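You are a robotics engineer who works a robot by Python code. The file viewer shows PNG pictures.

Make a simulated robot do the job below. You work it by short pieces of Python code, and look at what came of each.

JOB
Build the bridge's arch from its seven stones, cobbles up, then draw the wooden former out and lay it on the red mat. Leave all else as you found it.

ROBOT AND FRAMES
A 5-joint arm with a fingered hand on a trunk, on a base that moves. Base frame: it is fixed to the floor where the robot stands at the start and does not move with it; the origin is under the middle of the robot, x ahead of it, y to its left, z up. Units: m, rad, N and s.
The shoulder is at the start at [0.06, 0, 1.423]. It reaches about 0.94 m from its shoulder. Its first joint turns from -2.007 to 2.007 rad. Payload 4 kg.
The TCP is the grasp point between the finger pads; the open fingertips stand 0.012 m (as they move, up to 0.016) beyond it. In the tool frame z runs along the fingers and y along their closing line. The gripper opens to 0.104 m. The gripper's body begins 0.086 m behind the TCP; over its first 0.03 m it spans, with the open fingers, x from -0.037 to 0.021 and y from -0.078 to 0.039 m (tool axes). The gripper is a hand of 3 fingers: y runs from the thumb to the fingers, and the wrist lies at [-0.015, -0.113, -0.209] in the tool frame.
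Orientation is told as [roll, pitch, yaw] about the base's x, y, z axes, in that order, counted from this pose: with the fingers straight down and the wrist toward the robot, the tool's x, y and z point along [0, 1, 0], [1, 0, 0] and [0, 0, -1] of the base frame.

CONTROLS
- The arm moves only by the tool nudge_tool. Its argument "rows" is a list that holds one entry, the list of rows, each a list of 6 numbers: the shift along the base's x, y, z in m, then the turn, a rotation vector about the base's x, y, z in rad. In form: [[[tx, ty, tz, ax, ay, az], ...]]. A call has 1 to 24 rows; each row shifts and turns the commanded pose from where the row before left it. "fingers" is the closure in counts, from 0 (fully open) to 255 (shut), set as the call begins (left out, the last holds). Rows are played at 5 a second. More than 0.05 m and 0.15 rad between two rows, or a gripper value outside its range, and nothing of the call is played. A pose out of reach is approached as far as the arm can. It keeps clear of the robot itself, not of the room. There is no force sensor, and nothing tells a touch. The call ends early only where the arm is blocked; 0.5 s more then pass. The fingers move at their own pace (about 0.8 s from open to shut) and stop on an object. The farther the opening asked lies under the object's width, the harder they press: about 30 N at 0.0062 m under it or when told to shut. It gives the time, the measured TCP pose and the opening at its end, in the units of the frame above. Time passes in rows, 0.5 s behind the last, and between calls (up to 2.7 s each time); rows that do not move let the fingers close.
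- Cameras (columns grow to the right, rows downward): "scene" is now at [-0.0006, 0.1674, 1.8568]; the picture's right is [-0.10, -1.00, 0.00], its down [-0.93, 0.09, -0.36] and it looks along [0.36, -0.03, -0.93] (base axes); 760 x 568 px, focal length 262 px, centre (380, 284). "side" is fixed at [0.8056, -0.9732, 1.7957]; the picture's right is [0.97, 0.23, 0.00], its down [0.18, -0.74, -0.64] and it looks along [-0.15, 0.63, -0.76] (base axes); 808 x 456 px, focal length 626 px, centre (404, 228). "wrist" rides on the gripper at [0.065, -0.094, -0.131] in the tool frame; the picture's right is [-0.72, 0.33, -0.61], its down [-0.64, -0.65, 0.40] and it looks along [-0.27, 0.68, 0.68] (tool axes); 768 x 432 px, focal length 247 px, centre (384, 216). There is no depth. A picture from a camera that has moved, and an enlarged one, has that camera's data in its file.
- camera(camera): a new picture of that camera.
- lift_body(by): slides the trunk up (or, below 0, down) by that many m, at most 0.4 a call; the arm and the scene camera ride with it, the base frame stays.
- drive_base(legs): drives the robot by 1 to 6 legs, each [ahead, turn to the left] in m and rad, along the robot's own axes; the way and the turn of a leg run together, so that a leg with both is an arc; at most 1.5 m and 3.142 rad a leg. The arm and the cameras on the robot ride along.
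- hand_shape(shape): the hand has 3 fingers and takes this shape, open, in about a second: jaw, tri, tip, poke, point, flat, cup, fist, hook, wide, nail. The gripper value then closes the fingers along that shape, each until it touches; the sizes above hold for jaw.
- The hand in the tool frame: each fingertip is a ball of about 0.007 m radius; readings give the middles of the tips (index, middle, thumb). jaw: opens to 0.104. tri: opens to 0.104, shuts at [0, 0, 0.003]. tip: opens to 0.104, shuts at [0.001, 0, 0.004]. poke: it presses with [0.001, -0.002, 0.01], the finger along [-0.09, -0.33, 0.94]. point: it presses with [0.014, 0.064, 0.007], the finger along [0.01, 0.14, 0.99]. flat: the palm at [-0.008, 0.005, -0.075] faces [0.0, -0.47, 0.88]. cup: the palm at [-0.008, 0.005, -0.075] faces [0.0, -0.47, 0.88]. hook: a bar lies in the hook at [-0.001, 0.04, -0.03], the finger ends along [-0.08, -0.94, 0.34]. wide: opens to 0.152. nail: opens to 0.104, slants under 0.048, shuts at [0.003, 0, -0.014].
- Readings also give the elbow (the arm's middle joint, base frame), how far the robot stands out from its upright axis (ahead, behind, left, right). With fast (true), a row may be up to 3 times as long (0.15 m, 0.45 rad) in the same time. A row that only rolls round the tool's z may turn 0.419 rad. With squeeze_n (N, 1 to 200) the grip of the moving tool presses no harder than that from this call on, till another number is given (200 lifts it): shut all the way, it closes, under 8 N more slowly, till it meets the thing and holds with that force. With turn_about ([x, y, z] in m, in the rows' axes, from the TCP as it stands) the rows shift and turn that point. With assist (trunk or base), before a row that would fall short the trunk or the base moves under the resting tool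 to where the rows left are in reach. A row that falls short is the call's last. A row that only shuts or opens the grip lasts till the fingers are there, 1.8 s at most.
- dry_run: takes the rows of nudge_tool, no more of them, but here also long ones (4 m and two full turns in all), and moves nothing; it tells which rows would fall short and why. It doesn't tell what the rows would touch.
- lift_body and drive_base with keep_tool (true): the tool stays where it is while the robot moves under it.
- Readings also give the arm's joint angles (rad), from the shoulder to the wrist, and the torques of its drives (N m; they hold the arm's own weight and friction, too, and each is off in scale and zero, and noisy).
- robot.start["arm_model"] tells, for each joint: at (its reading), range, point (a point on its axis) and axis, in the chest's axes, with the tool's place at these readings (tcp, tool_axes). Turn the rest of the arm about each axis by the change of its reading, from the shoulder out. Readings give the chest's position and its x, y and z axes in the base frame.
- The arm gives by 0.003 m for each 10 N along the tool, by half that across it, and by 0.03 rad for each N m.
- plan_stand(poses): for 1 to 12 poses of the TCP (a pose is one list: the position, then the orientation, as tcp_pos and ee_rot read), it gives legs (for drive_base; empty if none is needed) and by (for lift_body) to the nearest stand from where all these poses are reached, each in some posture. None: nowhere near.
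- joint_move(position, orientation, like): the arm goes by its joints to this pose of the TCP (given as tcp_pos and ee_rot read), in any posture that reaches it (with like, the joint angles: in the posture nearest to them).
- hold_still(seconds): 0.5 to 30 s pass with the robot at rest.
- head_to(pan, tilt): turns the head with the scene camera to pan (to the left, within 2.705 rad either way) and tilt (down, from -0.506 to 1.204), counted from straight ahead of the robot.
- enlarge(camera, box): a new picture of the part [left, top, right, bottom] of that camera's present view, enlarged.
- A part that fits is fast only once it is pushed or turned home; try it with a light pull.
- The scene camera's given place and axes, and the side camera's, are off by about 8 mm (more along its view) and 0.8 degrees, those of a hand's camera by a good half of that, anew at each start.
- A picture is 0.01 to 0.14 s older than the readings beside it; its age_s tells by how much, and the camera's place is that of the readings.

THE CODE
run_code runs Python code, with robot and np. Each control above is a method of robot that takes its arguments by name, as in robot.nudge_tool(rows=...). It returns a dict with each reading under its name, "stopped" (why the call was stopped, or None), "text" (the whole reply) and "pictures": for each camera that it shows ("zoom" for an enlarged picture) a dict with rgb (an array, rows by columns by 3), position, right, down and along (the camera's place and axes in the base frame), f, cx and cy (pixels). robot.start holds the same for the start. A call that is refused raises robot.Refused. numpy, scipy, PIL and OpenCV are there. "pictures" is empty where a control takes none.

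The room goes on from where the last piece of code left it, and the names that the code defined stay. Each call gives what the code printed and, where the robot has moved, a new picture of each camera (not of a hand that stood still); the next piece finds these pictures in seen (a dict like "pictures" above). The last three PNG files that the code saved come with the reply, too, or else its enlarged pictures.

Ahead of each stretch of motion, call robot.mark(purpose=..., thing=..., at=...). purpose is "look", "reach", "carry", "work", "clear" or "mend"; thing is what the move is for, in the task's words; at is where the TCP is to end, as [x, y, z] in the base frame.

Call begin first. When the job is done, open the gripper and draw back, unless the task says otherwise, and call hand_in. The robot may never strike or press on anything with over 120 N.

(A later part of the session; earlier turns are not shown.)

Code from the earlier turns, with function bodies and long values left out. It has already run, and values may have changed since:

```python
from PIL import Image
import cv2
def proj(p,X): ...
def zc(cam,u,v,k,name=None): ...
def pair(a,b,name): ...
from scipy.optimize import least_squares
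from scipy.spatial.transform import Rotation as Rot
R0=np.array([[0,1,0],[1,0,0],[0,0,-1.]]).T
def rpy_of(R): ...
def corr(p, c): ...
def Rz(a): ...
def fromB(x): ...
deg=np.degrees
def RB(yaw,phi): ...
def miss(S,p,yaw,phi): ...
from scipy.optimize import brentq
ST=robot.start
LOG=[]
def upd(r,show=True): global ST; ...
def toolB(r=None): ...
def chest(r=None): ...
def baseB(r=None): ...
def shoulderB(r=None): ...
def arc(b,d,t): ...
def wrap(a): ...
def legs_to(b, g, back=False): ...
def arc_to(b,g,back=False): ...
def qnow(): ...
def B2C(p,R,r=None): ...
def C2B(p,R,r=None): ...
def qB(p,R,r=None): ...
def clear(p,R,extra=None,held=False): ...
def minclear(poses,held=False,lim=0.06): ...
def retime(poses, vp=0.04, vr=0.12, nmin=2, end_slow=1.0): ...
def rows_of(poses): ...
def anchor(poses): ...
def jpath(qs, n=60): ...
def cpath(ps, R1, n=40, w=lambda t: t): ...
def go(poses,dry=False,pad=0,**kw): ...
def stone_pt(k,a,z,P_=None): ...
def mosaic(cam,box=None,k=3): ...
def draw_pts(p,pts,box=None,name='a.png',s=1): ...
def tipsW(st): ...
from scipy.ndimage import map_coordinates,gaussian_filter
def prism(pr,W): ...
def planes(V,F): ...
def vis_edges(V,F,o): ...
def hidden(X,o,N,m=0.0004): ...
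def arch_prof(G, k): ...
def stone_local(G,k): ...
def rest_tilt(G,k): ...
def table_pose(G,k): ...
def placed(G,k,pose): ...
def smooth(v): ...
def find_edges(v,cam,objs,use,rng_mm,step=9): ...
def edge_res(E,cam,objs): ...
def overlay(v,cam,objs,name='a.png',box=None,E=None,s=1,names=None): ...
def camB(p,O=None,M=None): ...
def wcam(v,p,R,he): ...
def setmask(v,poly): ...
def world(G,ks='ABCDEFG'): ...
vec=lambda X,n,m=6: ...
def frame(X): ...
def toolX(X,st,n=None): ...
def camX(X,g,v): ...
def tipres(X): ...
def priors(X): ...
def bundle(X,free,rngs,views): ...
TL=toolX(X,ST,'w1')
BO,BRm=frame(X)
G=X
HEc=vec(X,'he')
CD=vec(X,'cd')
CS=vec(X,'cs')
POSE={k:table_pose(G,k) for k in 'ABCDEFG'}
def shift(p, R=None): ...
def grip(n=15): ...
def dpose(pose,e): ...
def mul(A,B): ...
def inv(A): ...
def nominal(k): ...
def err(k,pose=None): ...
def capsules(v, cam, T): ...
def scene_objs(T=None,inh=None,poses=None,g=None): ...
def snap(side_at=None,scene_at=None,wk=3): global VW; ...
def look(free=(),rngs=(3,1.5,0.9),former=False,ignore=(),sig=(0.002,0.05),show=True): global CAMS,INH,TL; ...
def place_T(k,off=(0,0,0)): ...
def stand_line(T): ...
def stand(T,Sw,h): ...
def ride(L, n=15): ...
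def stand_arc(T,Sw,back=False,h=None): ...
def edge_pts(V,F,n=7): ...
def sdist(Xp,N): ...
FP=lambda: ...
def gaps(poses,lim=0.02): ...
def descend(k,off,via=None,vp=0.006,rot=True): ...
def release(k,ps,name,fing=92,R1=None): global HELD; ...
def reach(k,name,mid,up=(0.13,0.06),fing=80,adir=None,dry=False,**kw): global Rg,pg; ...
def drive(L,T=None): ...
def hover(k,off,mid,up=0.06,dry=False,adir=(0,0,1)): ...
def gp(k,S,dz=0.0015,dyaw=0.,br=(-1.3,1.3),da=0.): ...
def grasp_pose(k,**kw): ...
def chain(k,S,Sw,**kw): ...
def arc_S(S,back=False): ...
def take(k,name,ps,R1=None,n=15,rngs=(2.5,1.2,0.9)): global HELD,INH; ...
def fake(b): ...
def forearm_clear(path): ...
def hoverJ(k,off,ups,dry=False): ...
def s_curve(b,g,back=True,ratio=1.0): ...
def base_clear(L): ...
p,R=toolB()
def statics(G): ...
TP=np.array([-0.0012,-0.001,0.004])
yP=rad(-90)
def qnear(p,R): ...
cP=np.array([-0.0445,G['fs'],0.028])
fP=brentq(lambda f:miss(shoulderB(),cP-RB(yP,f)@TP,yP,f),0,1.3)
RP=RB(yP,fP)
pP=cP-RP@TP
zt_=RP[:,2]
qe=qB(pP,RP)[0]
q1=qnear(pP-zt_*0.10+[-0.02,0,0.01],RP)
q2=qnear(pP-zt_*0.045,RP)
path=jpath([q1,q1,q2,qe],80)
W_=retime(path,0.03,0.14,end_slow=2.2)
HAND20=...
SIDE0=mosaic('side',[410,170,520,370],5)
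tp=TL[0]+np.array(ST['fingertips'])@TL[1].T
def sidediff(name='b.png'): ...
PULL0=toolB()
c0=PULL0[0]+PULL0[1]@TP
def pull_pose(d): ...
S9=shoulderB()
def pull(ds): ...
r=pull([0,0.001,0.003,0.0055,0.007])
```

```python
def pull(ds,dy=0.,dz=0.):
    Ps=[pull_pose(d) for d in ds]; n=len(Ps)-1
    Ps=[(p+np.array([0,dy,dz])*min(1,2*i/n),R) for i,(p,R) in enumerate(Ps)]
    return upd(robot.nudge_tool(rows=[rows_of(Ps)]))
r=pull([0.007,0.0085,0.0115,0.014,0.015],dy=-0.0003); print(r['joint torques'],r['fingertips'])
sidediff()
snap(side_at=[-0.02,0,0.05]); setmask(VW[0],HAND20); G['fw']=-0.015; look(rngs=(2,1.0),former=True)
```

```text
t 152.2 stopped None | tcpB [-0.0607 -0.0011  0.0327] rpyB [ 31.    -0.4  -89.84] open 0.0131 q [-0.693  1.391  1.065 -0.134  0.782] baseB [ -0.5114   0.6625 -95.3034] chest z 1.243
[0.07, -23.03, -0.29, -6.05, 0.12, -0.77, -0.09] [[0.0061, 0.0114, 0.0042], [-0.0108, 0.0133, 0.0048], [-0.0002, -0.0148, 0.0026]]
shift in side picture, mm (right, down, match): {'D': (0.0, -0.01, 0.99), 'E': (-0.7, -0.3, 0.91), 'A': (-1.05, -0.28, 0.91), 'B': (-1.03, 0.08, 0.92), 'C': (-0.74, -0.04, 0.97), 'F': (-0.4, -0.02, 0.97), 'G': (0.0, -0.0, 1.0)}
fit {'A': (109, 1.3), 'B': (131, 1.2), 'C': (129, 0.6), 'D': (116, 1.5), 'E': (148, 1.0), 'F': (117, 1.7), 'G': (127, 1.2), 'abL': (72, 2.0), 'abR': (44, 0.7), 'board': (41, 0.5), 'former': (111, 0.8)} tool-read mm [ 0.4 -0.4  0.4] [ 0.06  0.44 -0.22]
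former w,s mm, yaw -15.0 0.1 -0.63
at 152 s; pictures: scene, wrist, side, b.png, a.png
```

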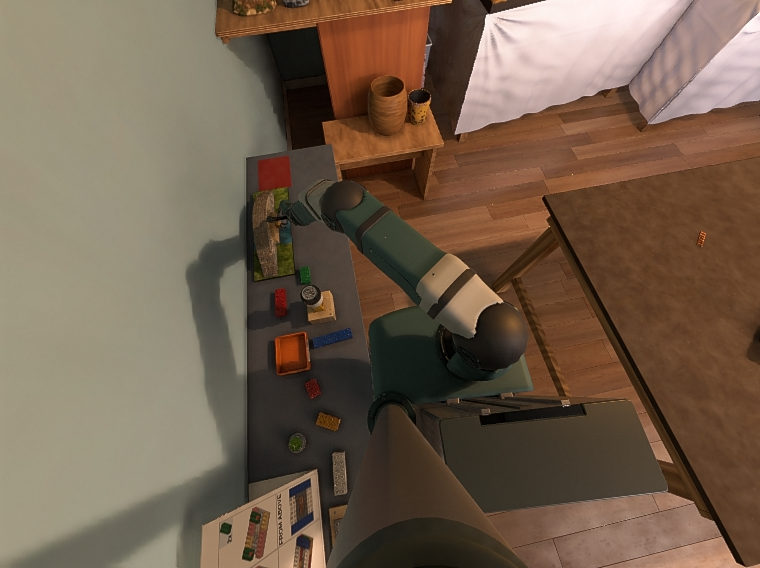

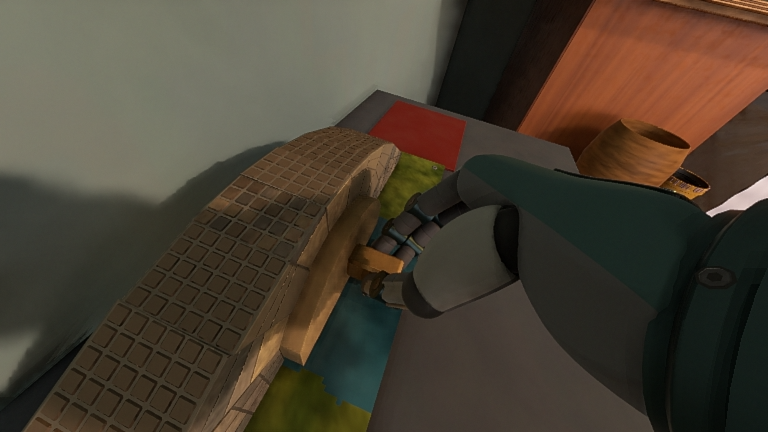

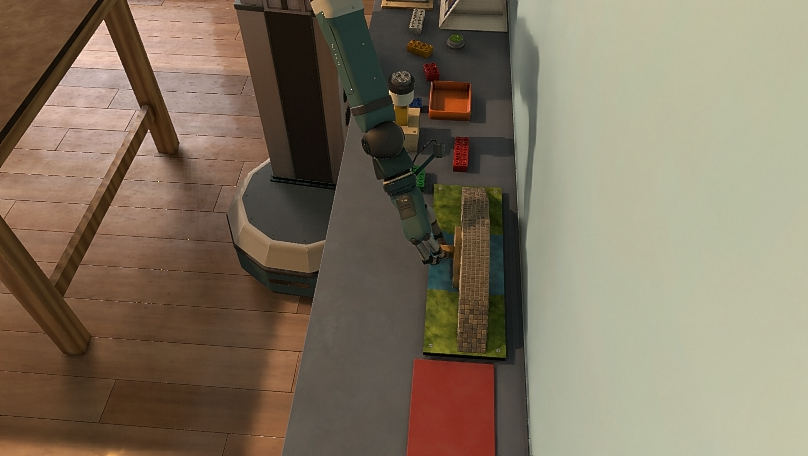

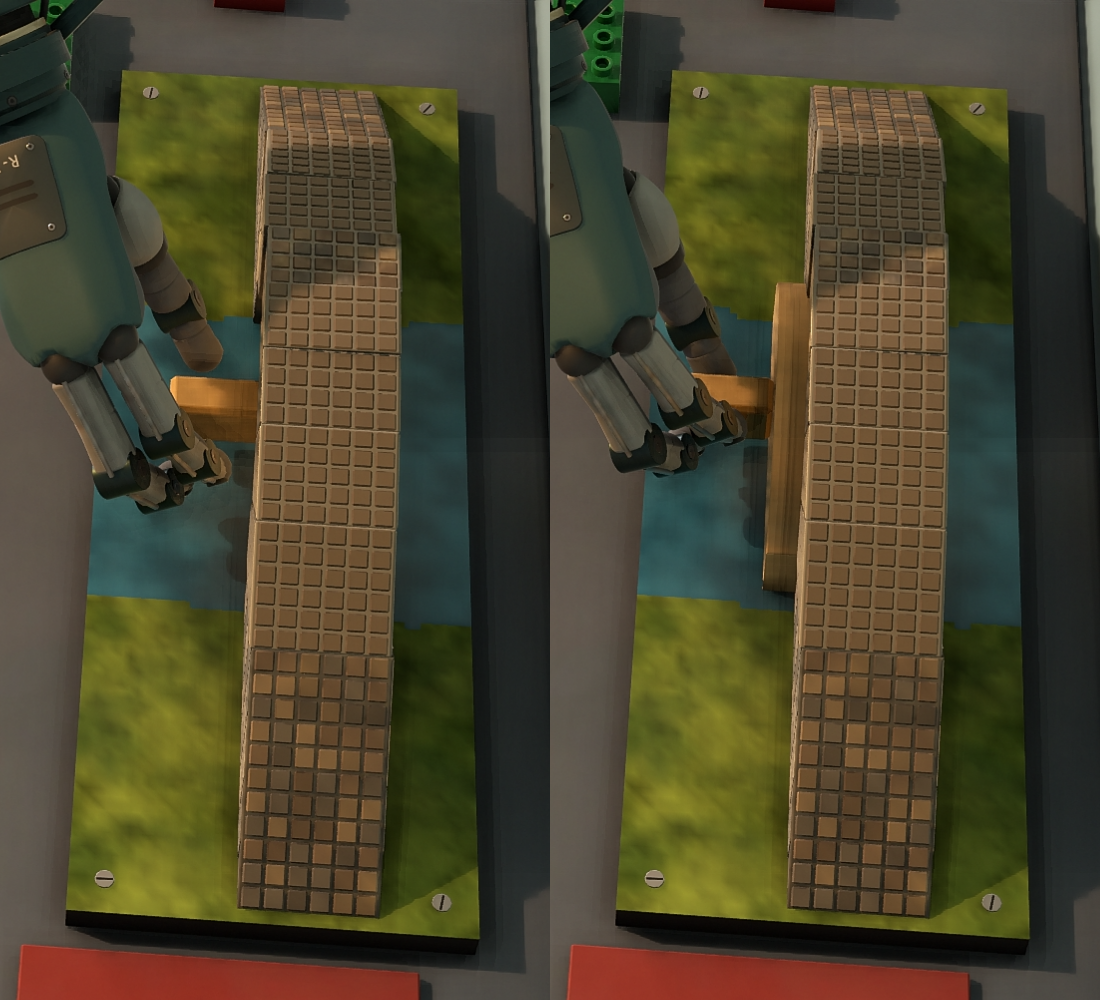

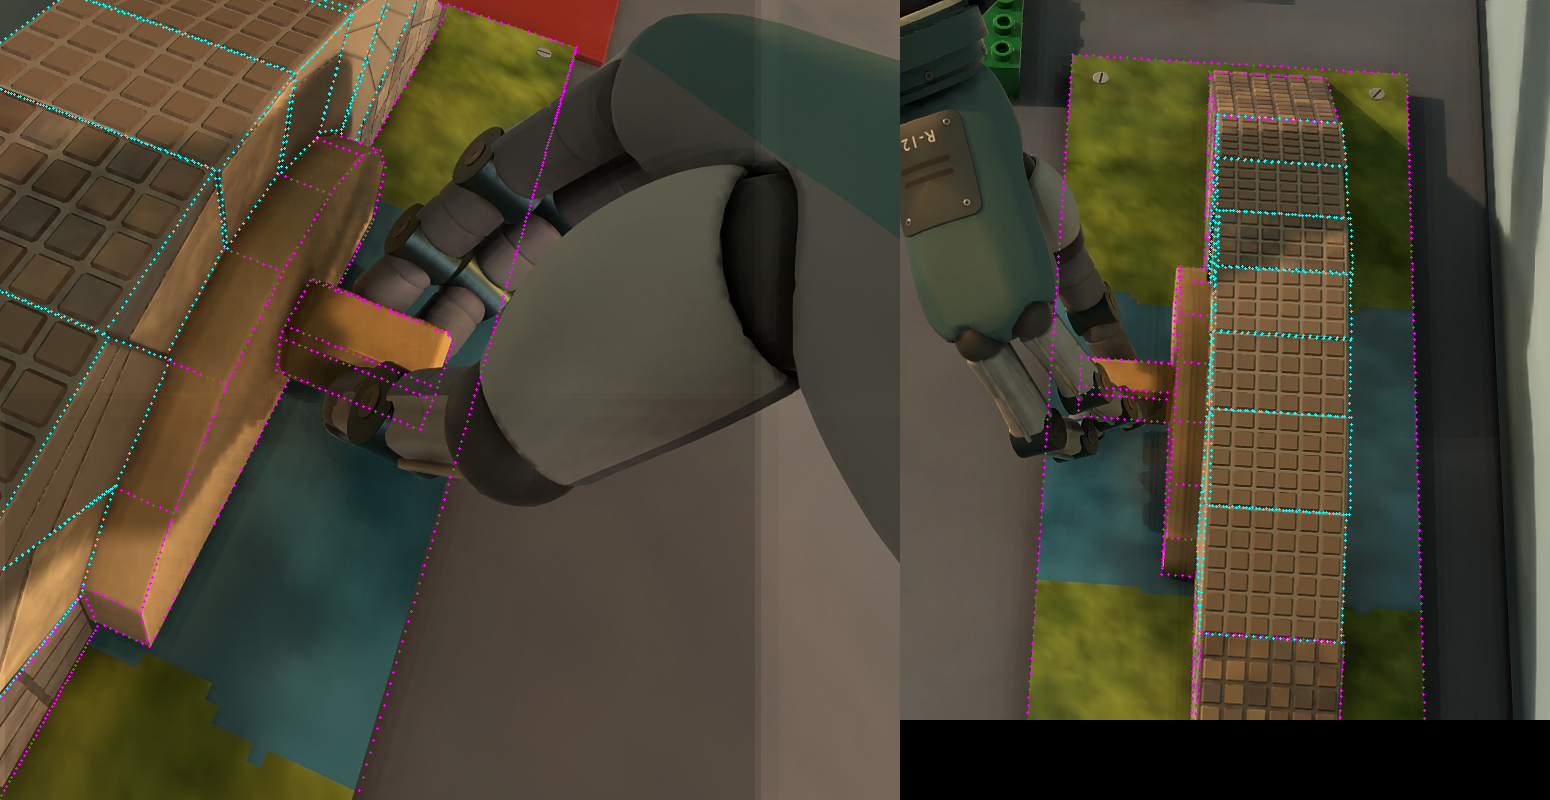

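```python
r=pull([0.015,0.017,0.021,0.026,0.030,0.032],dy=-0.0006,dz=-0.0002); print(r['joint torques'],r['fingertips'])
sidediff()
snap(side_at=[-0.02,0,0.05]); setmask(VW[0],HAND20); G['fw']=-0.032; look(rngs=(2,1.0),former=True)
```

```text
t 153.5 stopped None | tcpB [-0.076  -0.0016  0.034 ] rpyB [ 29.85  -0.17 -89.9 ] open 0.013 q [-0.675  1.367  1.108 -0.141  0.761] baseB [ -0.5114   0.6625 -95.3034] chest z 1.243
[0.03, -22.48, -0.37, -6.6, 0.12, -0.72, -0.1] [[0.0061, 0.0114, 0.0042], [-0.0108, 0.0133, 0.0048], [-0.0002, -0.0148, 0.0026]]
shift in side picture, mm (right, down, match): {'D': (-0.0, -0.01, 0.98), 'E': (-0.8, -0.25, 0.87), 'A': (-1.24, -0.27, 0.87), 'B': (-1.27, 0.14, 0.83), 'C': (-1.05, -0.04, 0.93), 'F': (-0.59, -0.03, 0.92), 'G': (0.0, -0.0, 1.0)}
fit {'A': (115, 1.6), 'B': (125, 1.6), 'C': (132, 0.6), 'D': (116, 1.5), 'E': (146, 1.3), 'F': (124, 1.4), 'G': (128, 1.4), 'abL': (74, 2.0), 'abR': (45, 0.7), 'board': (42, 0.5), 'former': (145, 0.9)} tool-read mm [ 0.  -0.4 -0.6] [ 0.01  0.29 -0.3 ]
former w,s mm, yaw -30.8 -0.2 -0.64
at 154 s; pictures: scene, wrist, side, b.png, a.png
```

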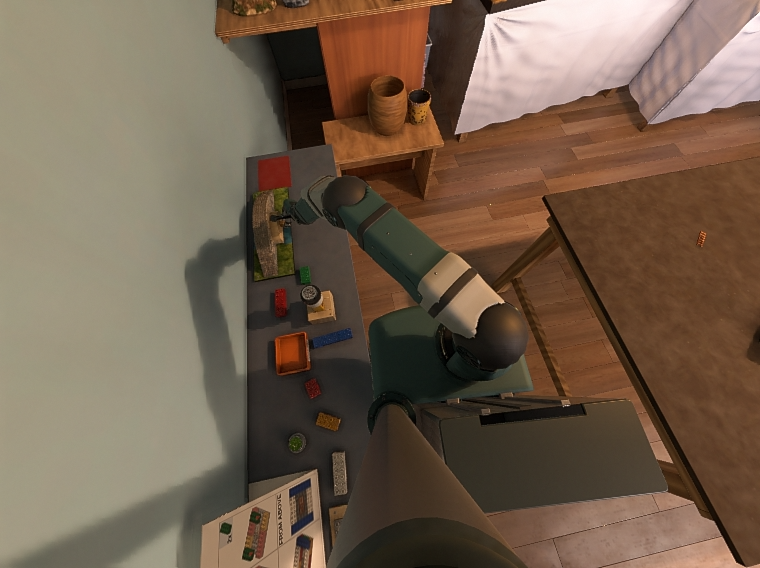

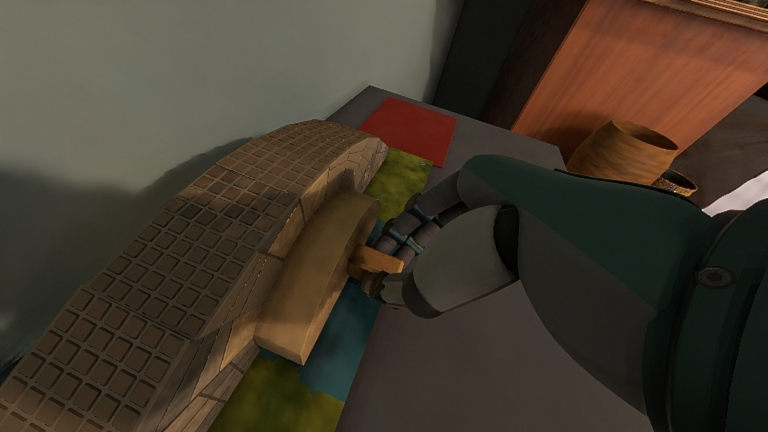

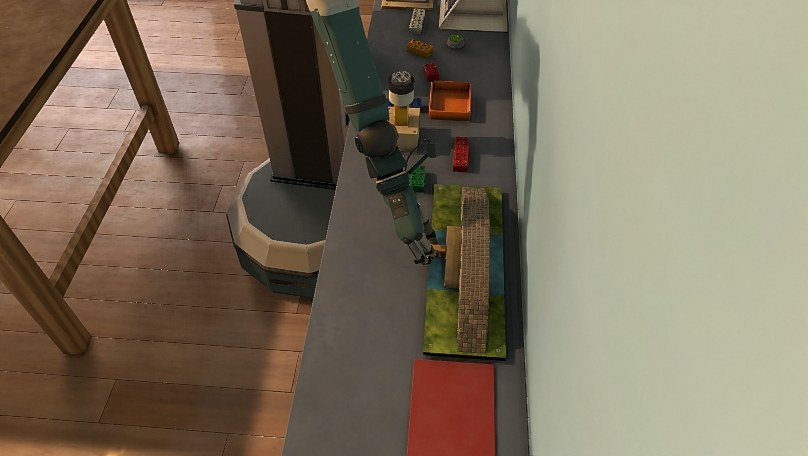

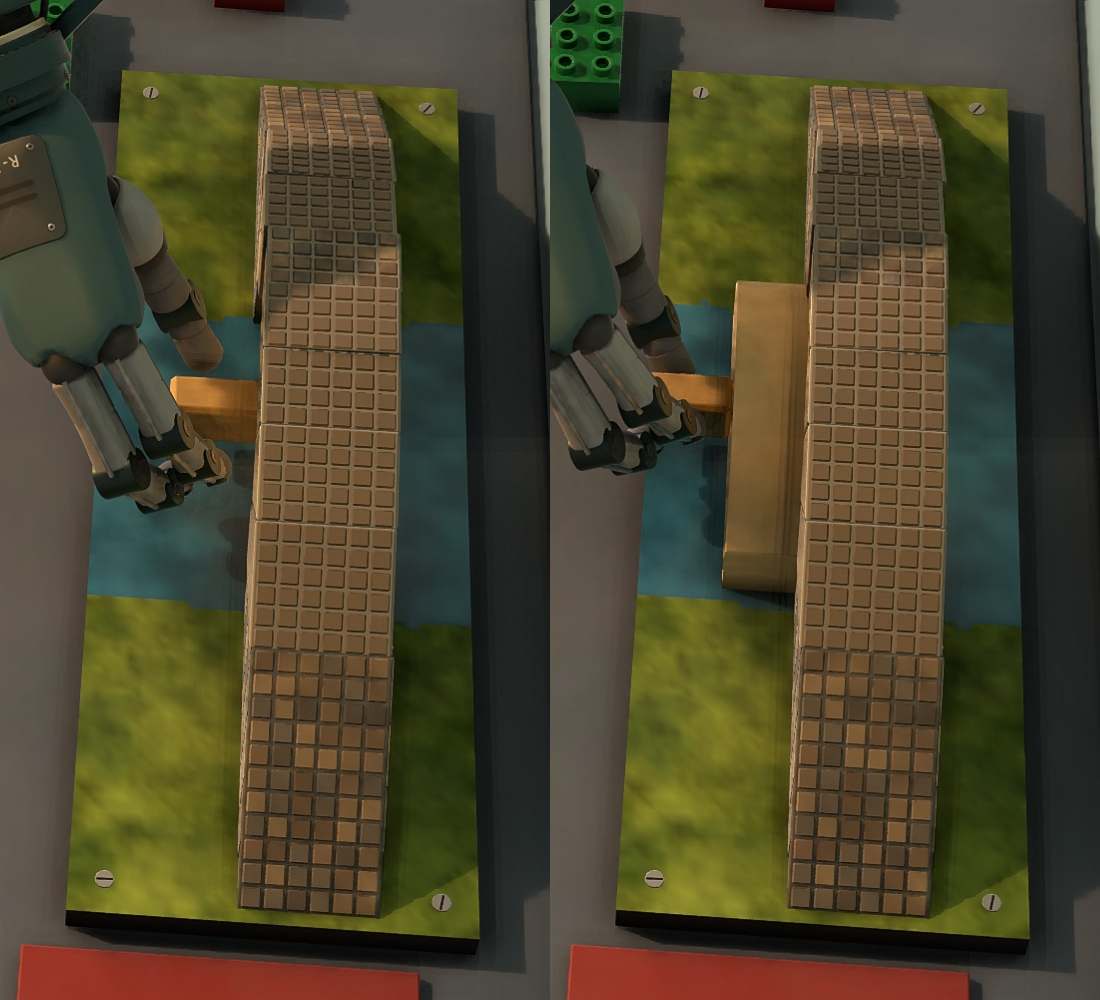

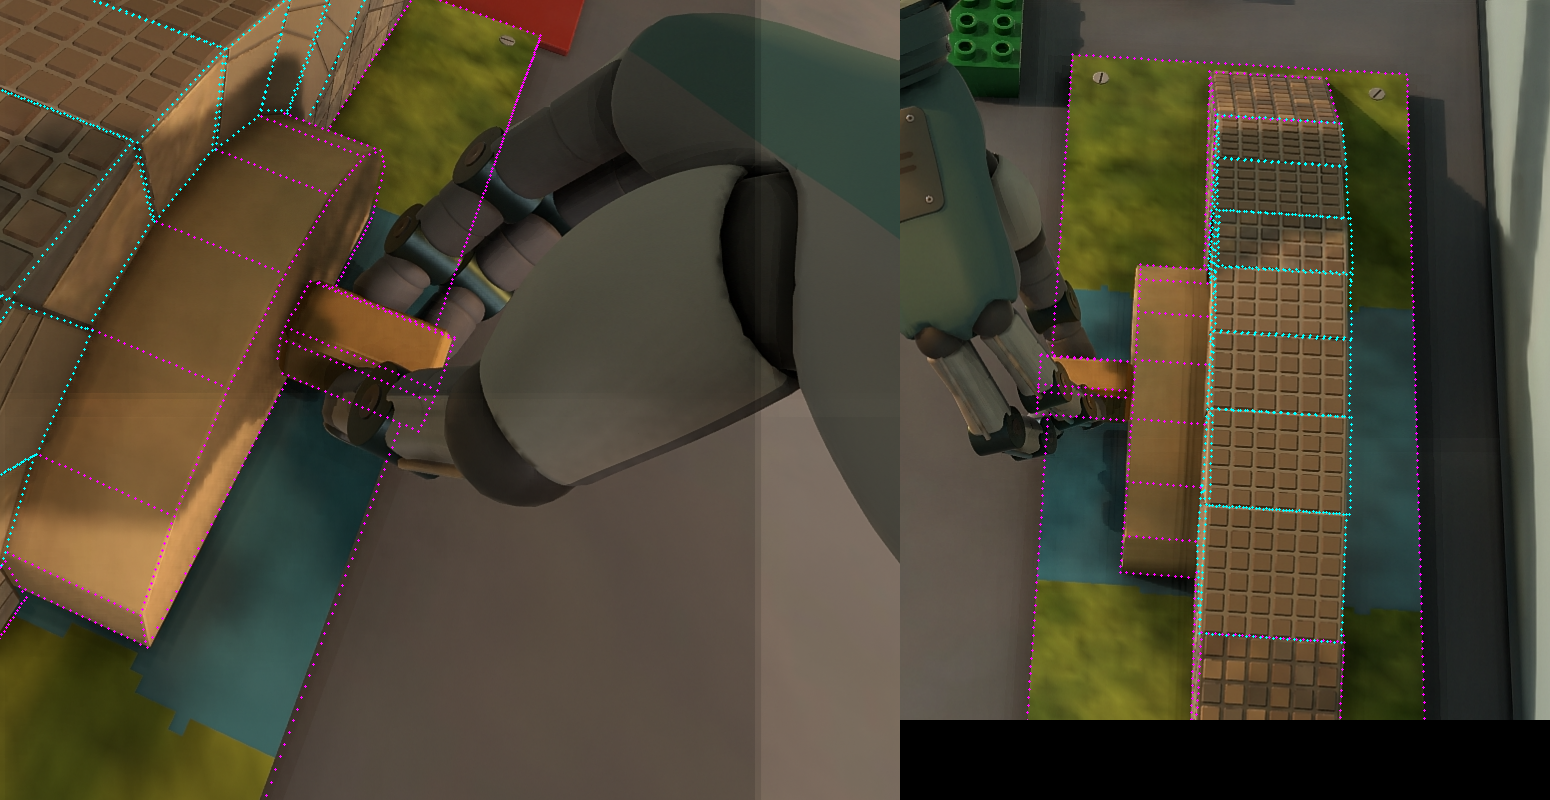

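```python
r=pull([0.032,0.034,0.039,0.044,0.049,0.055,0.060,0.063],dy=0.0,dz=-0.0001); print(r['joint torques'],r['fingertips'])
sidediff()
for k,dw in zip('EABCF',(-0.0008,-0.0012,-0.0012,-0.001,-0.0006)): POSE[k]=(POSE[k][0]+[dw,0,0],POSE[k][1])
snap(side_at=[-0.03,0,0.05]); setmask(VW[0],HAND20); G['fw']=-0.062; look(rngs=(2,1.0),former=True)
```

```text
t 155.3 stopped None | tcpB [-0.1068 -0.0021  0.0327] rpyB [ 27.44  -0.06 -90.01] open 0.0126 q [-0.641  1.325  1.192 -0.159  0.709] baseB [ -0.5114   0.6626 -95.3034] chest z 1.243
[0.13, -22.55, -0.32, -5.89, 0.13, -0.66, -0.1] [[0.0061, 0.0114, 0.0042], [-0.0101, 0.0122, 0.0039], [-0.0013, -0.015, 0.003]]
shift in side picture, mm (right, down, match): {'D': (0.0, -0.01, 0.98), 'E': (-0.86, -0.24, 0.84), 'A': (-1.32, -0.28, 0.84), 'B': (-1.36, 0.15, 0.84), 'C': (-1.08, -0.04, 0.95), 'F': (-0.62, -0.03, 0.93), 'G': (-0.0, 0.0, 0.99)}
fit {'A': (138, 1.4), 'B': (134, 1.5), 'C': (134, 0.5), 'D': (96, 1.3), 'E': (155, 1.0), 'F': (120, 1.5), 'G': (138, 0.7), 'abL': (78, 0.7), 'abR': (56, 1.2), 'board': (51, 0.5), 'former': (260, 0.6)} tool-read mm [-0.8 -0.3 -0.2] [-0.02  0.22 -0.01]
former w,s mm, yaw -62.9 0.9 1.46
at 155 s; pictures: scene, wrist, side, b.png, a.png
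```

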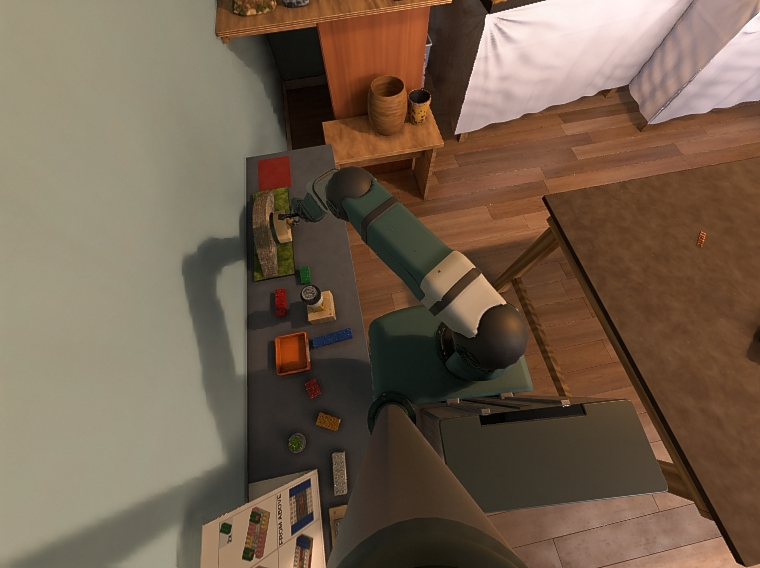

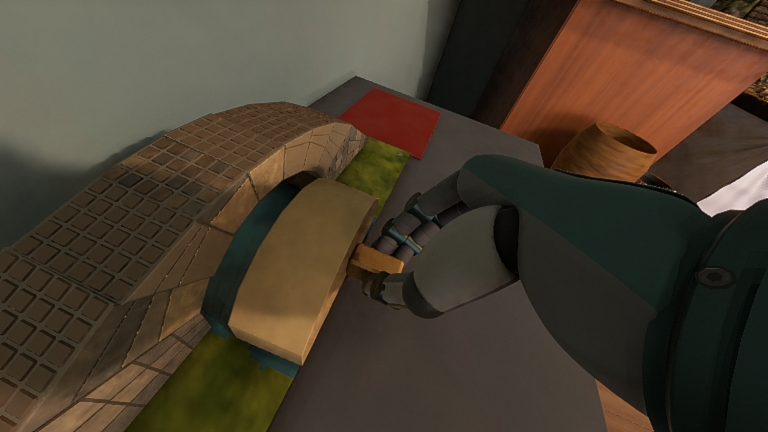

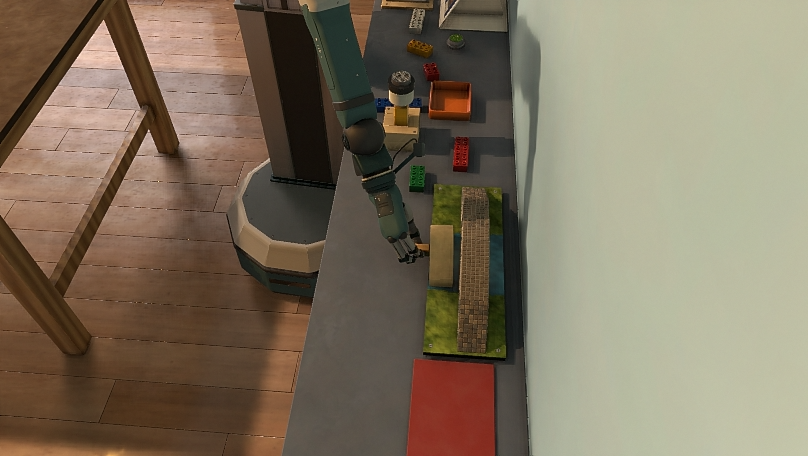

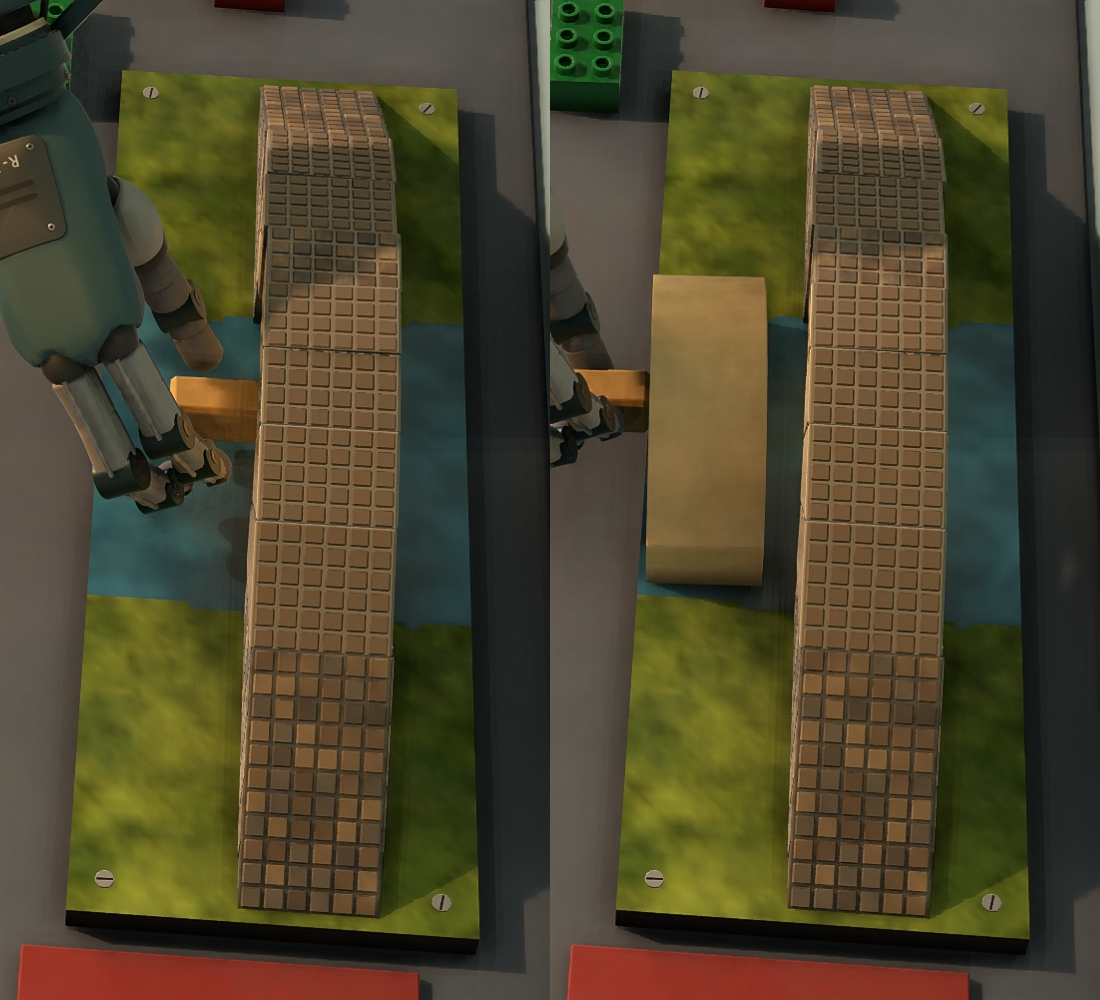

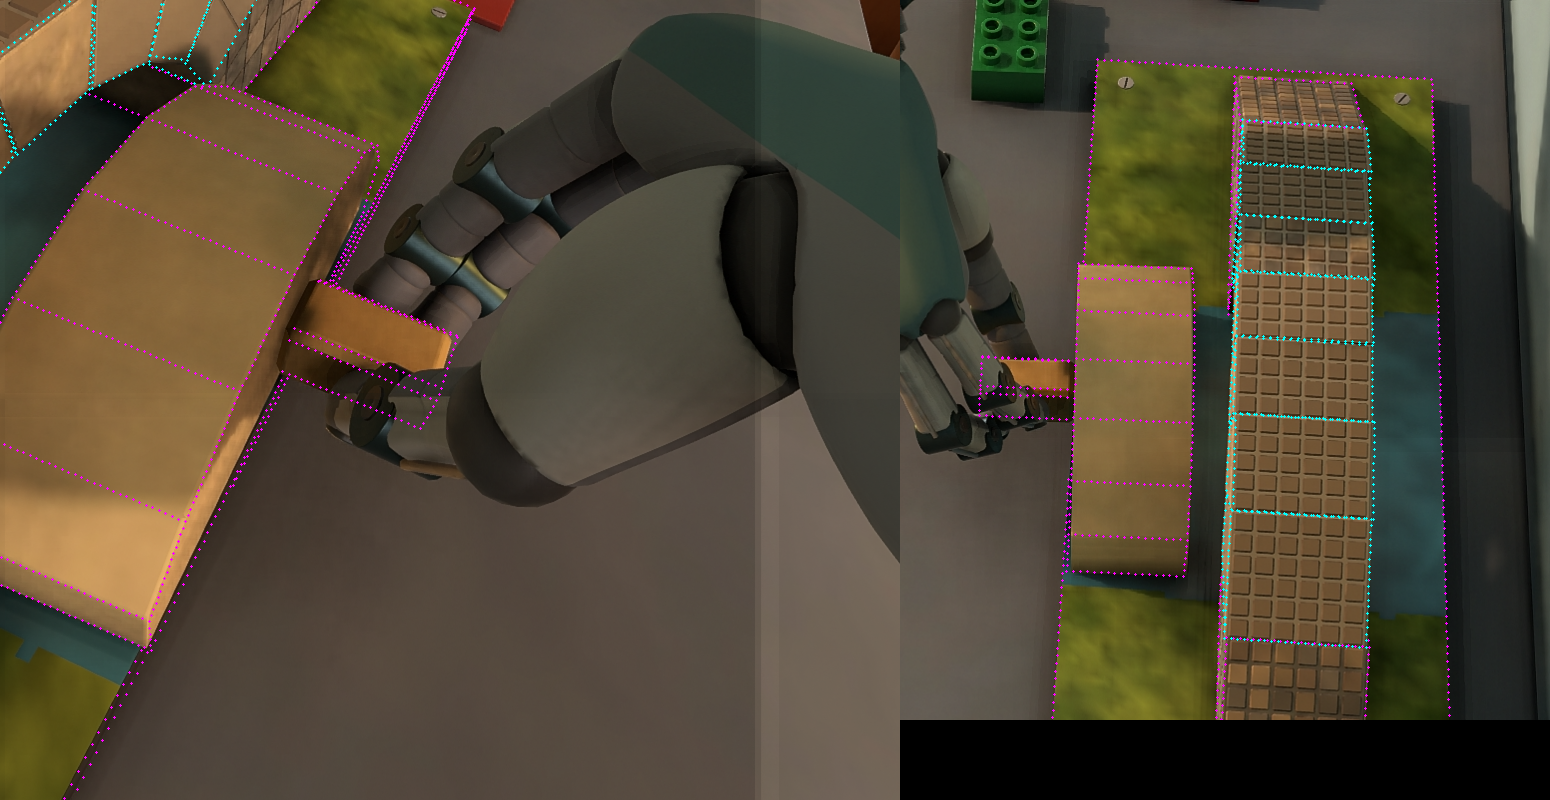

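```python
FIN=mul(inv(TL),(np.array([G['fw'],G['fs'],0.]),Rz(G['fa'])))
MAT=np.array([-0.010,-0.303,-0.009])
def mat_T(S,z=0.):
    def T_(a): return mul((MAT+[0,0,z],Rz(a)),inv(FIN))
    def ms(a):
        w,az=stand_line(T_(a)); return np.arctan2(w[1]-S[1],w[0]-S[0])-az
    a=brentq(ms,-0.8,0.8); return T_(a),a
for d in (0.30,0.33,0.36):
    r_=fake(arc(baseB(),d,0)); T,a=mat_T(shoulderB(r_)); print(d,round(deg(a),1),T[0],qB(*T,r_))
robot.mark(purpose='carry',thing='wooden former',at=fromB(T[0]).round(3).tolist())
p,R=toolB(); path=cpath([p+[-0.008,0,0.02],p+[-0.022,0,0.04]],R,n=15)
r=upd(robot.nudge_tool(rows=[[[0.]*6]*2+rows_of(retime(path,0.014,0.05))],fingers=255,squeeze_n=30)); print(r['fingertips'])
def fit_former(rngs=(5,3,1.5,1.0),prior=None):
    g=dict(G); g.update(fw=0,fs=0,fa=0); o=statics(g); F0=prior or mul(toolB(),FIN); T0_=toolB()
    def build(x):
        T=dpose(T0_,x[:6]); F=dpose(F0,x[6:]); ob=scene_objs()
        for n in ('former','peg'): ob[n]=(o[n][0]@F[1].T+F[0],o[n][1])
        return T,F,ob,[wcam(v,*T,HEc) if v['kind']=='w' else camB(corr(v,CD if v['kind']=='d' else CS)) for v in VW]
    x=np.zeros(12); sg=np.r_[[.001]*3,[.002]*3,[.005]*3,[.1]*3]
    for rg in rngs:
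        T,F,ob,cs_=build(x); EE=[[e for e in find_edges(v,c,ob,['former','board','abR','abL'],rg) if e[-1]>4] for v,c in zip(VW,cs_)]
        def f(x):
            T,F,ob,cs_=build(x); e=np.concatenate([edge_res(E,c,ob) for E,c in zip(EE,cs_)]); f.e=e; return np.r_[np.sign(e)*np.sqrt(np.log1p(e*e))*0.7,x/sg]
        x=least_squares(f,x,x_scale=sg,max_nfev=15).x
    T,F,ob,cs_=build(x); print('former at mm',(F[0]*1000).round(1),'deg',deg(rpy_of(F[1]@R0)).round(1),'median',np.median(np.abs(f.e)).round(2),len(f.e))
    ims=[overlay(VW[0],cs_[0],ob,None,[560,400,1460,1200])]+[overlay(v,c,ob,None) for v,c in zip(VW[1:2],cs_[1:2])]
    H=max(i.shape[0] for i in ims); Image.fromarray(np.hstack([np.pad(i,((0,H-i.shape[0]),(0,0),(0,0))) for i in ims])).save('a.png')
    return T,F
snap(side_at=toolB()[0]+[0.04,0,0]); setmask(VW[0],HAND20); TL,FP_=fit_former()
```

```text
Traceback (most recent call last):
  File "code70", line 10, in <module>
    r_=fake(arc(baseB(),d,0)); T,a=mat_T(shoulderB(r_)); print(d,round(deg(a),1),T[0],qB(*T,r_))
                                   ~~~~~^^^^^^^^^^^^^^^
  File "code70", line 8, in mat_T
    a=brentq(ms,-0.8,0.8); return T_(a),a
ValueError: f(a) and f(b) must have different signs
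at 155 s; pictures: none, as the robot has not moved
```

```python
def mat_T(S,z=0.):
    def T_(a): return mul((MAT+[0,0,z],Rz(a)),inv(FIN))
    def ms(a):
        w,az=stand_line(T_(a)); return np.arctan2(w[1]-S[1],w[0]-S[0])-az
    a=brentq(ms,-0.3,0.8); return T_(a),a
for d in (0.30,0.33,0.36):
    r_=fake(arc(baseB(),d,0)); T,a=mat_T(shoulderB(r_)); print(d,round(deg(a),1),T[0],qB(*T,r_))
def fit_former(rngs=(5,3,1.5,1.0),prior=None):
    g=dict(G); g.update(fw=0,fs=0,fa=0); o=statics(g); F0=prior or mul(toolB(),FIN); T0_=toolB()
    def build(x):
        T=dpose(T0_,x[:6]); F=dpose(F0,x[6:]); ob=scene_objs()
        for n in ('former','peg'): ob[n]=(o[n][0]@F[1].T+F[0],o[n][1])
        return T,F,ob,[wcam(v,*T,HEc) if v['kind']=='w' else camB(corr(v,CD if v['kind']=='d' else CS)) for v in VW]
    x=np.zeros(12); sg=np.r_[[.001]*3,[.002]*3,[.005]*3,[.1]*3]
    for rg in rngs:
        T,F,ob,cs_=build(x); EE=[[e for e in find_edges(v,c,ob,['former','board','abR','abL'],rg) if e[-1]>4] for v,c in zip(VW,cs_)]
        def f(x):
            T,F,ob,cs_=build(x); e=np.concatenate([edge_res(E,c,ob) for E,c in zip(EE,cs_)]); f.e=e; return np.r_[np.sign(e)*np.sqrt(np.log1p(e*e))*0.7,x/sg]
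        x=least_squares(f,x,x_scale=sg,max_nfev=15).x
    T,F,ob,cs_=build(x); print('former at mm',(F[0]*1000).round(1),'deg',deg(rpy_of(F[1]@R0)).round(1),'median',np.median(np.abs(f.e)).round(2),len(f.e))
    ims=[overlay(VW[0],cs_[0],ob,None,[560,400,1460,1200])]+[overlay(v,c,ob,None) for v,c in zip(VW[1:2],cs_[1:2])]
    H=max(i.shape[0] for i in ims); Image.fromarray(np.hstack([np.pad(i,((0,H-i.shape[0]),(0,0),(0,0))) for i in ims])).save('a.png')
    return T,F
robot.mark(purpose='carry',thing='wooden former',at=fromB(T[0]).round(3).tolist())
p,R=toolB(); path=cpath([p+[-0.008,0,0.02],p+[-0.022,0,0.04]],R,n=15)
r=upd(robot.nudge_tool(rows=[[[0.]*6]*2+rows_of(retime(path,0.014,0.05))],fingers=255,squeeze_n=30)); print(r['fingertips'])
snap(side_at=toolB()[0]+[0.04,0,0]); setmask(VW[0],HAND20); TL,FP_=fit_former()
```

```text
0.3 6.4 [-0.0543 -0.3101  0.0235] (array([-0.7226,  1.5256,  0.7675,  0.0663,  0.706 ]), np.float64(2.6954816808510253e-08), np.float64(2.7453845966483733e-05))
0.33 7.8 [-0.0541 -0.3112  0.0235] (array([-0.7479,  1.447 ,  0.9418, -0.0294,  0.706 ]), np.float64(2.3956786645853945e-08), np.float64(2.377730948465174e-05))
0.36 9.3 [-0.0538 -0.3123  0.0235] (array([-0.7746,  1.3879,  1.0784, -0.1068,  0.706 ]), np.float64(2.0679102788276805e-08), np.float64(2.0003153679765526e-05))
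t 157.4 stopped None | tcpB [-0.1302 -0.0017  0.0724] rpyB [ 26.41  -0.63 -90.41] open 0.0098 q [-0.614  1.196  1.333 -0.171  0.686] baseB [ -0.5113   0.6623 -95.3034] chest z 1.243
[[0.006, 0.0122, 0.0043], [-0.011, 0.0109, 0.0027], [0.0009, -0.0156, 0.0027]]
former at mm [-86.5   1.4  41.4] deg [-0.6  1.   1.7] median 0.95 245
at 157 s; pictures: scene, wrist, side, a.png
```

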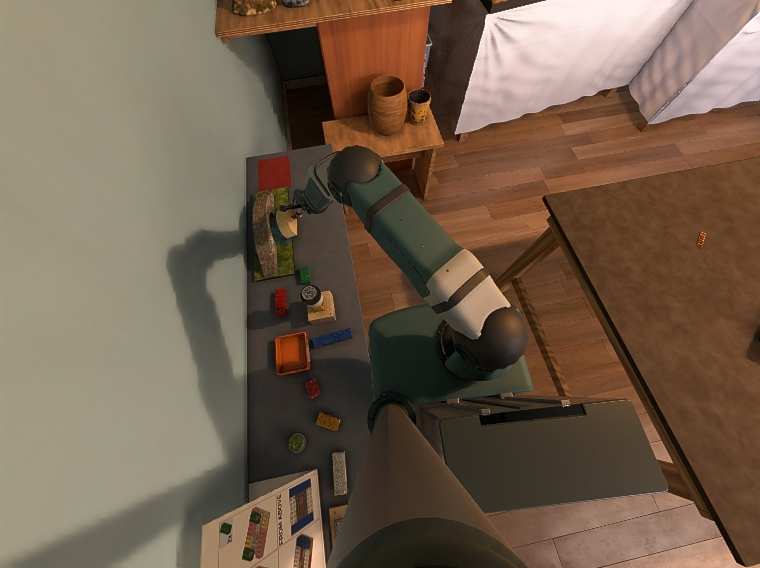

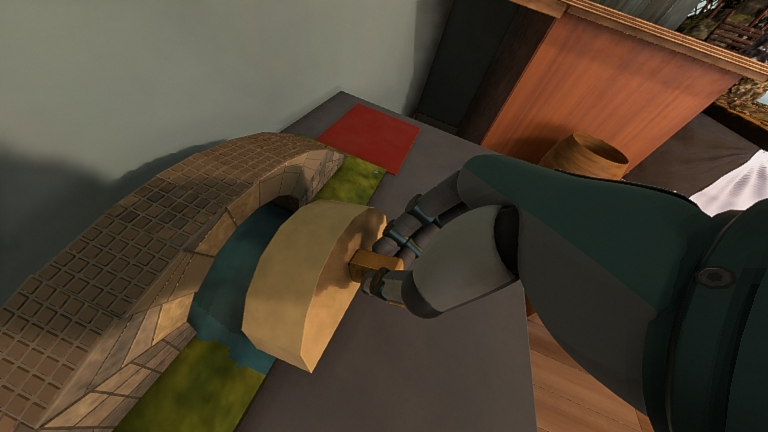

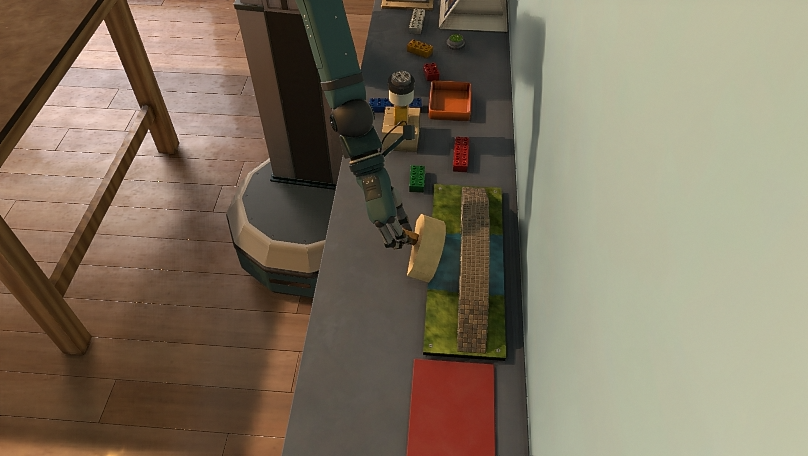

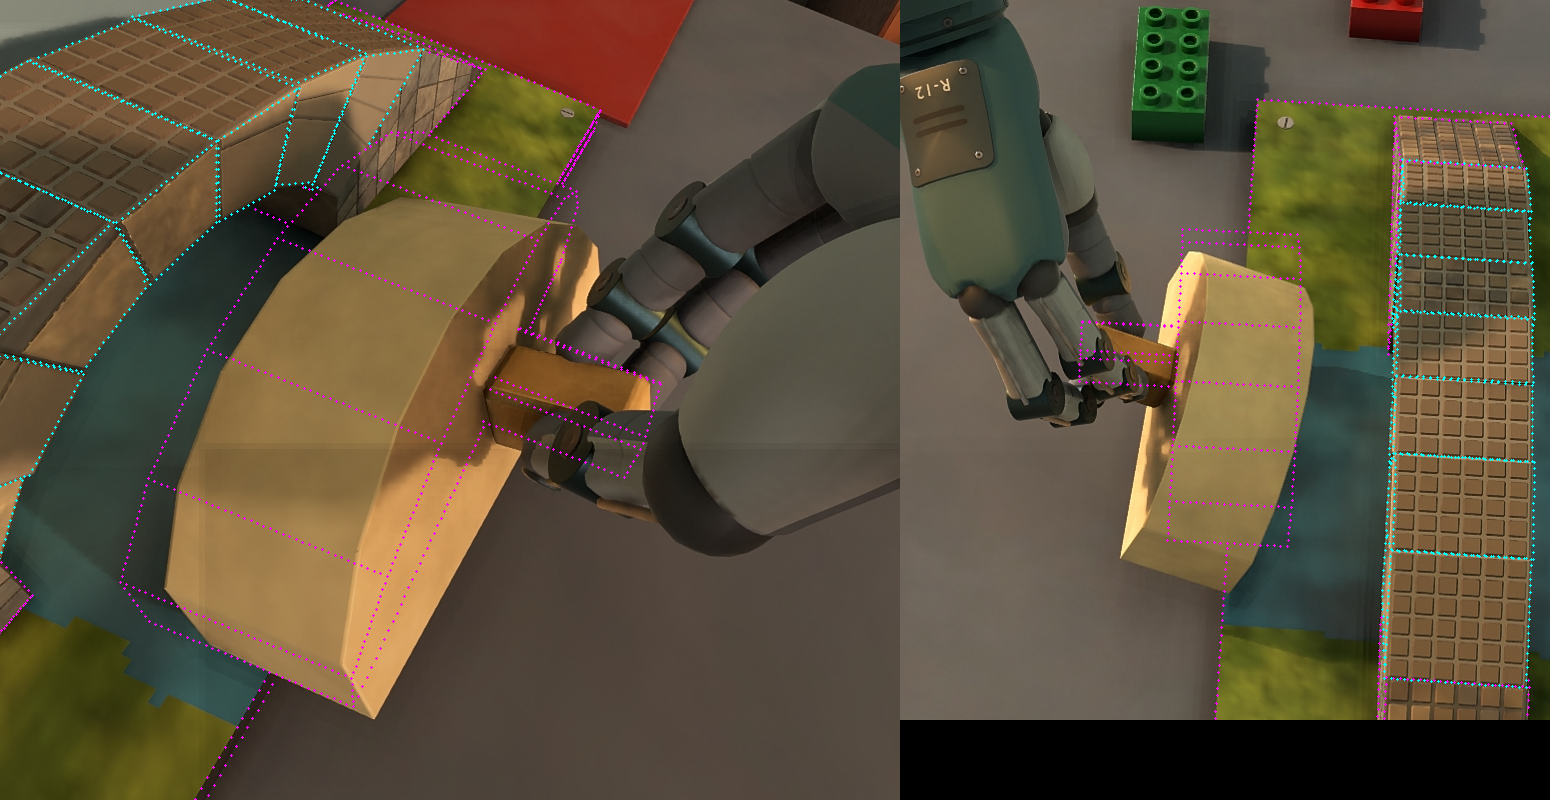

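```python
import inspect
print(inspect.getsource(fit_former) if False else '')
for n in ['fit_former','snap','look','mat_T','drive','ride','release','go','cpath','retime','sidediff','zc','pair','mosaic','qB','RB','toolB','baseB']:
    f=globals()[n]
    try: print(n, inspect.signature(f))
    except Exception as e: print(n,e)
print(toolB(), baseB(), TL, FIN, TP, MAT)
from PIL import Image
for c in ['scene','side','wrist']:
    r=robot.camera(camera=c)
    Image.fromarray(r['pictures'][c]['rgb']).save(c+'_now.png')
```

```text
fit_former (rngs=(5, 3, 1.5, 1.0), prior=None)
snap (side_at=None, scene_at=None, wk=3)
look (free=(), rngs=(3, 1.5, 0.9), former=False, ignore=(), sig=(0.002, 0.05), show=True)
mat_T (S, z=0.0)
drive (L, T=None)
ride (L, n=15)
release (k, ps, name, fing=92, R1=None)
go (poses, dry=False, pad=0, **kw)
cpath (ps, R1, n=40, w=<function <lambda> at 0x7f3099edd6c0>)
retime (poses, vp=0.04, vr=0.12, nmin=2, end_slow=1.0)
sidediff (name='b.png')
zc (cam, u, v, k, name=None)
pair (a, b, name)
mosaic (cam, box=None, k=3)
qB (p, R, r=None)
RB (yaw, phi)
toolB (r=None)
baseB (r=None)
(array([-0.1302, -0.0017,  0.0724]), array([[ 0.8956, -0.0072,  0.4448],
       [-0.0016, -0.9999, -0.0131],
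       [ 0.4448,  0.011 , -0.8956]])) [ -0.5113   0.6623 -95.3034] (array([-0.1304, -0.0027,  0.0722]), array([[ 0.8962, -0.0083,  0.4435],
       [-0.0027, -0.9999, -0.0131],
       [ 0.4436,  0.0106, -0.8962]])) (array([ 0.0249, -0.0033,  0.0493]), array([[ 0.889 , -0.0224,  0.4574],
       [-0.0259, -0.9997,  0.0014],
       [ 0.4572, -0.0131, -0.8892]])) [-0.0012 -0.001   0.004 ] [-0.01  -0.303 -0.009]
at 157 s; pictures: scene_now.png, side_now.png, wrist_now.png
```

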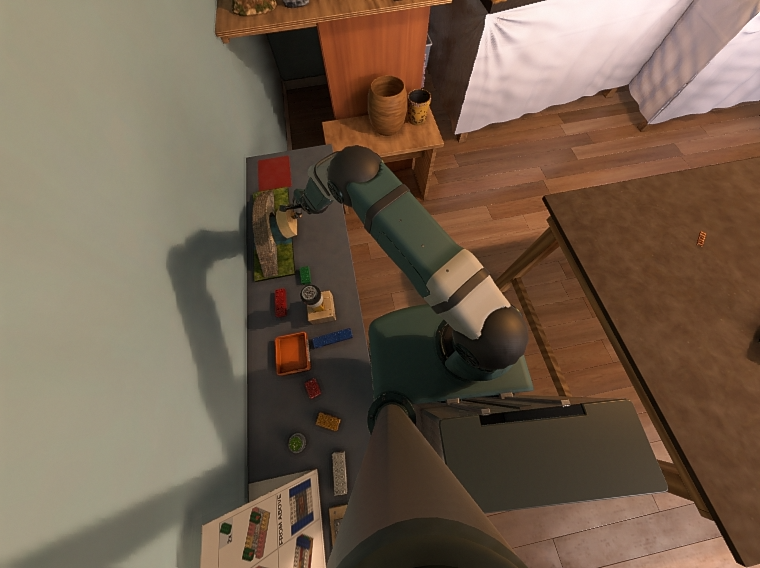

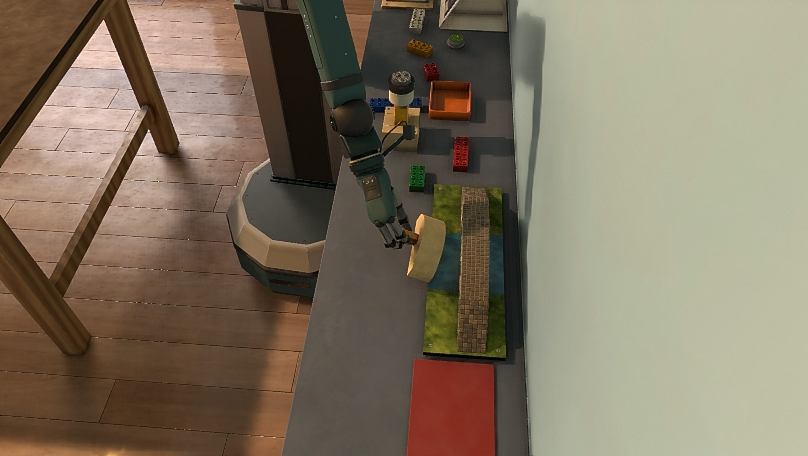

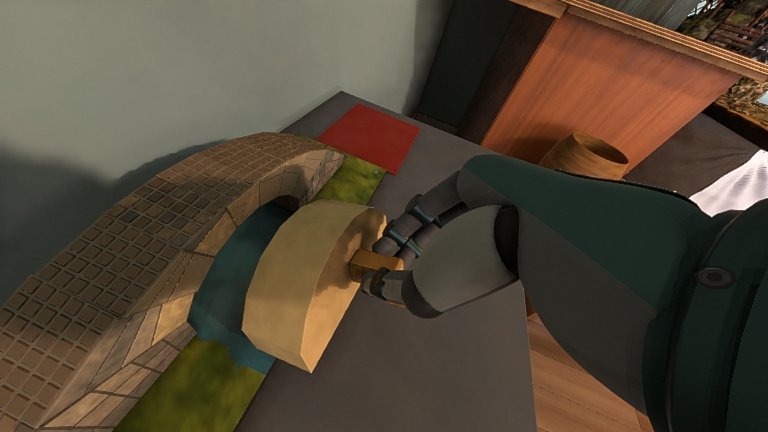

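```python
from scipy.spatial.transform import Rotation as Rot
F0=mul(TL,FIN)
tipc=TL[0]+TL[1]@TP
print(F0, tipc)
import dis
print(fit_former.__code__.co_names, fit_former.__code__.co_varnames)
def pitched(a):
    Rr=Rot.from_rotvec([0,np.radians(a),0]).as_matrix()
    return (tipc+Rr@(F0[0]-tipc), Rr@F0[1])
res=fit_former(prior=pitched(22))
print(res)
T_,F_=res
print(np.degrees(Rot.from_matrix(F_[1]).as_rotvec()))
```

```text
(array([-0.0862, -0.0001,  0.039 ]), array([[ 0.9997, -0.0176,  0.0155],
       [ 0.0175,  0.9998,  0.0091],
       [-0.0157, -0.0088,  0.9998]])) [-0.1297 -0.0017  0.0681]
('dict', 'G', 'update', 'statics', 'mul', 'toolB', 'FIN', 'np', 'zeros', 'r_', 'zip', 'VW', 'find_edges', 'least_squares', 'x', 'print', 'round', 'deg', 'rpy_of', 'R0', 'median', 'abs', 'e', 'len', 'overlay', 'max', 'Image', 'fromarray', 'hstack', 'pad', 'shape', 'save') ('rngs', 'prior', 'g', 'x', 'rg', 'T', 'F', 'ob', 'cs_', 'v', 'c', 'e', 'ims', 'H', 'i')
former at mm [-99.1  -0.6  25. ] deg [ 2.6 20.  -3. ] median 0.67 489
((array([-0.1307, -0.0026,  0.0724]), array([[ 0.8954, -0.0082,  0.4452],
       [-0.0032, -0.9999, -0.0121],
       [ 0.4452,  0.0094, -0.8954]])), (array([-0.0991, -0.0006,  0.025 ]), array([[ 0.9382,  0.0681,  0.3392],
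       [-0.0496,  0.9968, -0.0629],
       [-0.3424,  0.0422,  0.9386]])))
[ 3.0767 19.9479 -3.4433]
at 157 s; pictures: a.png
```

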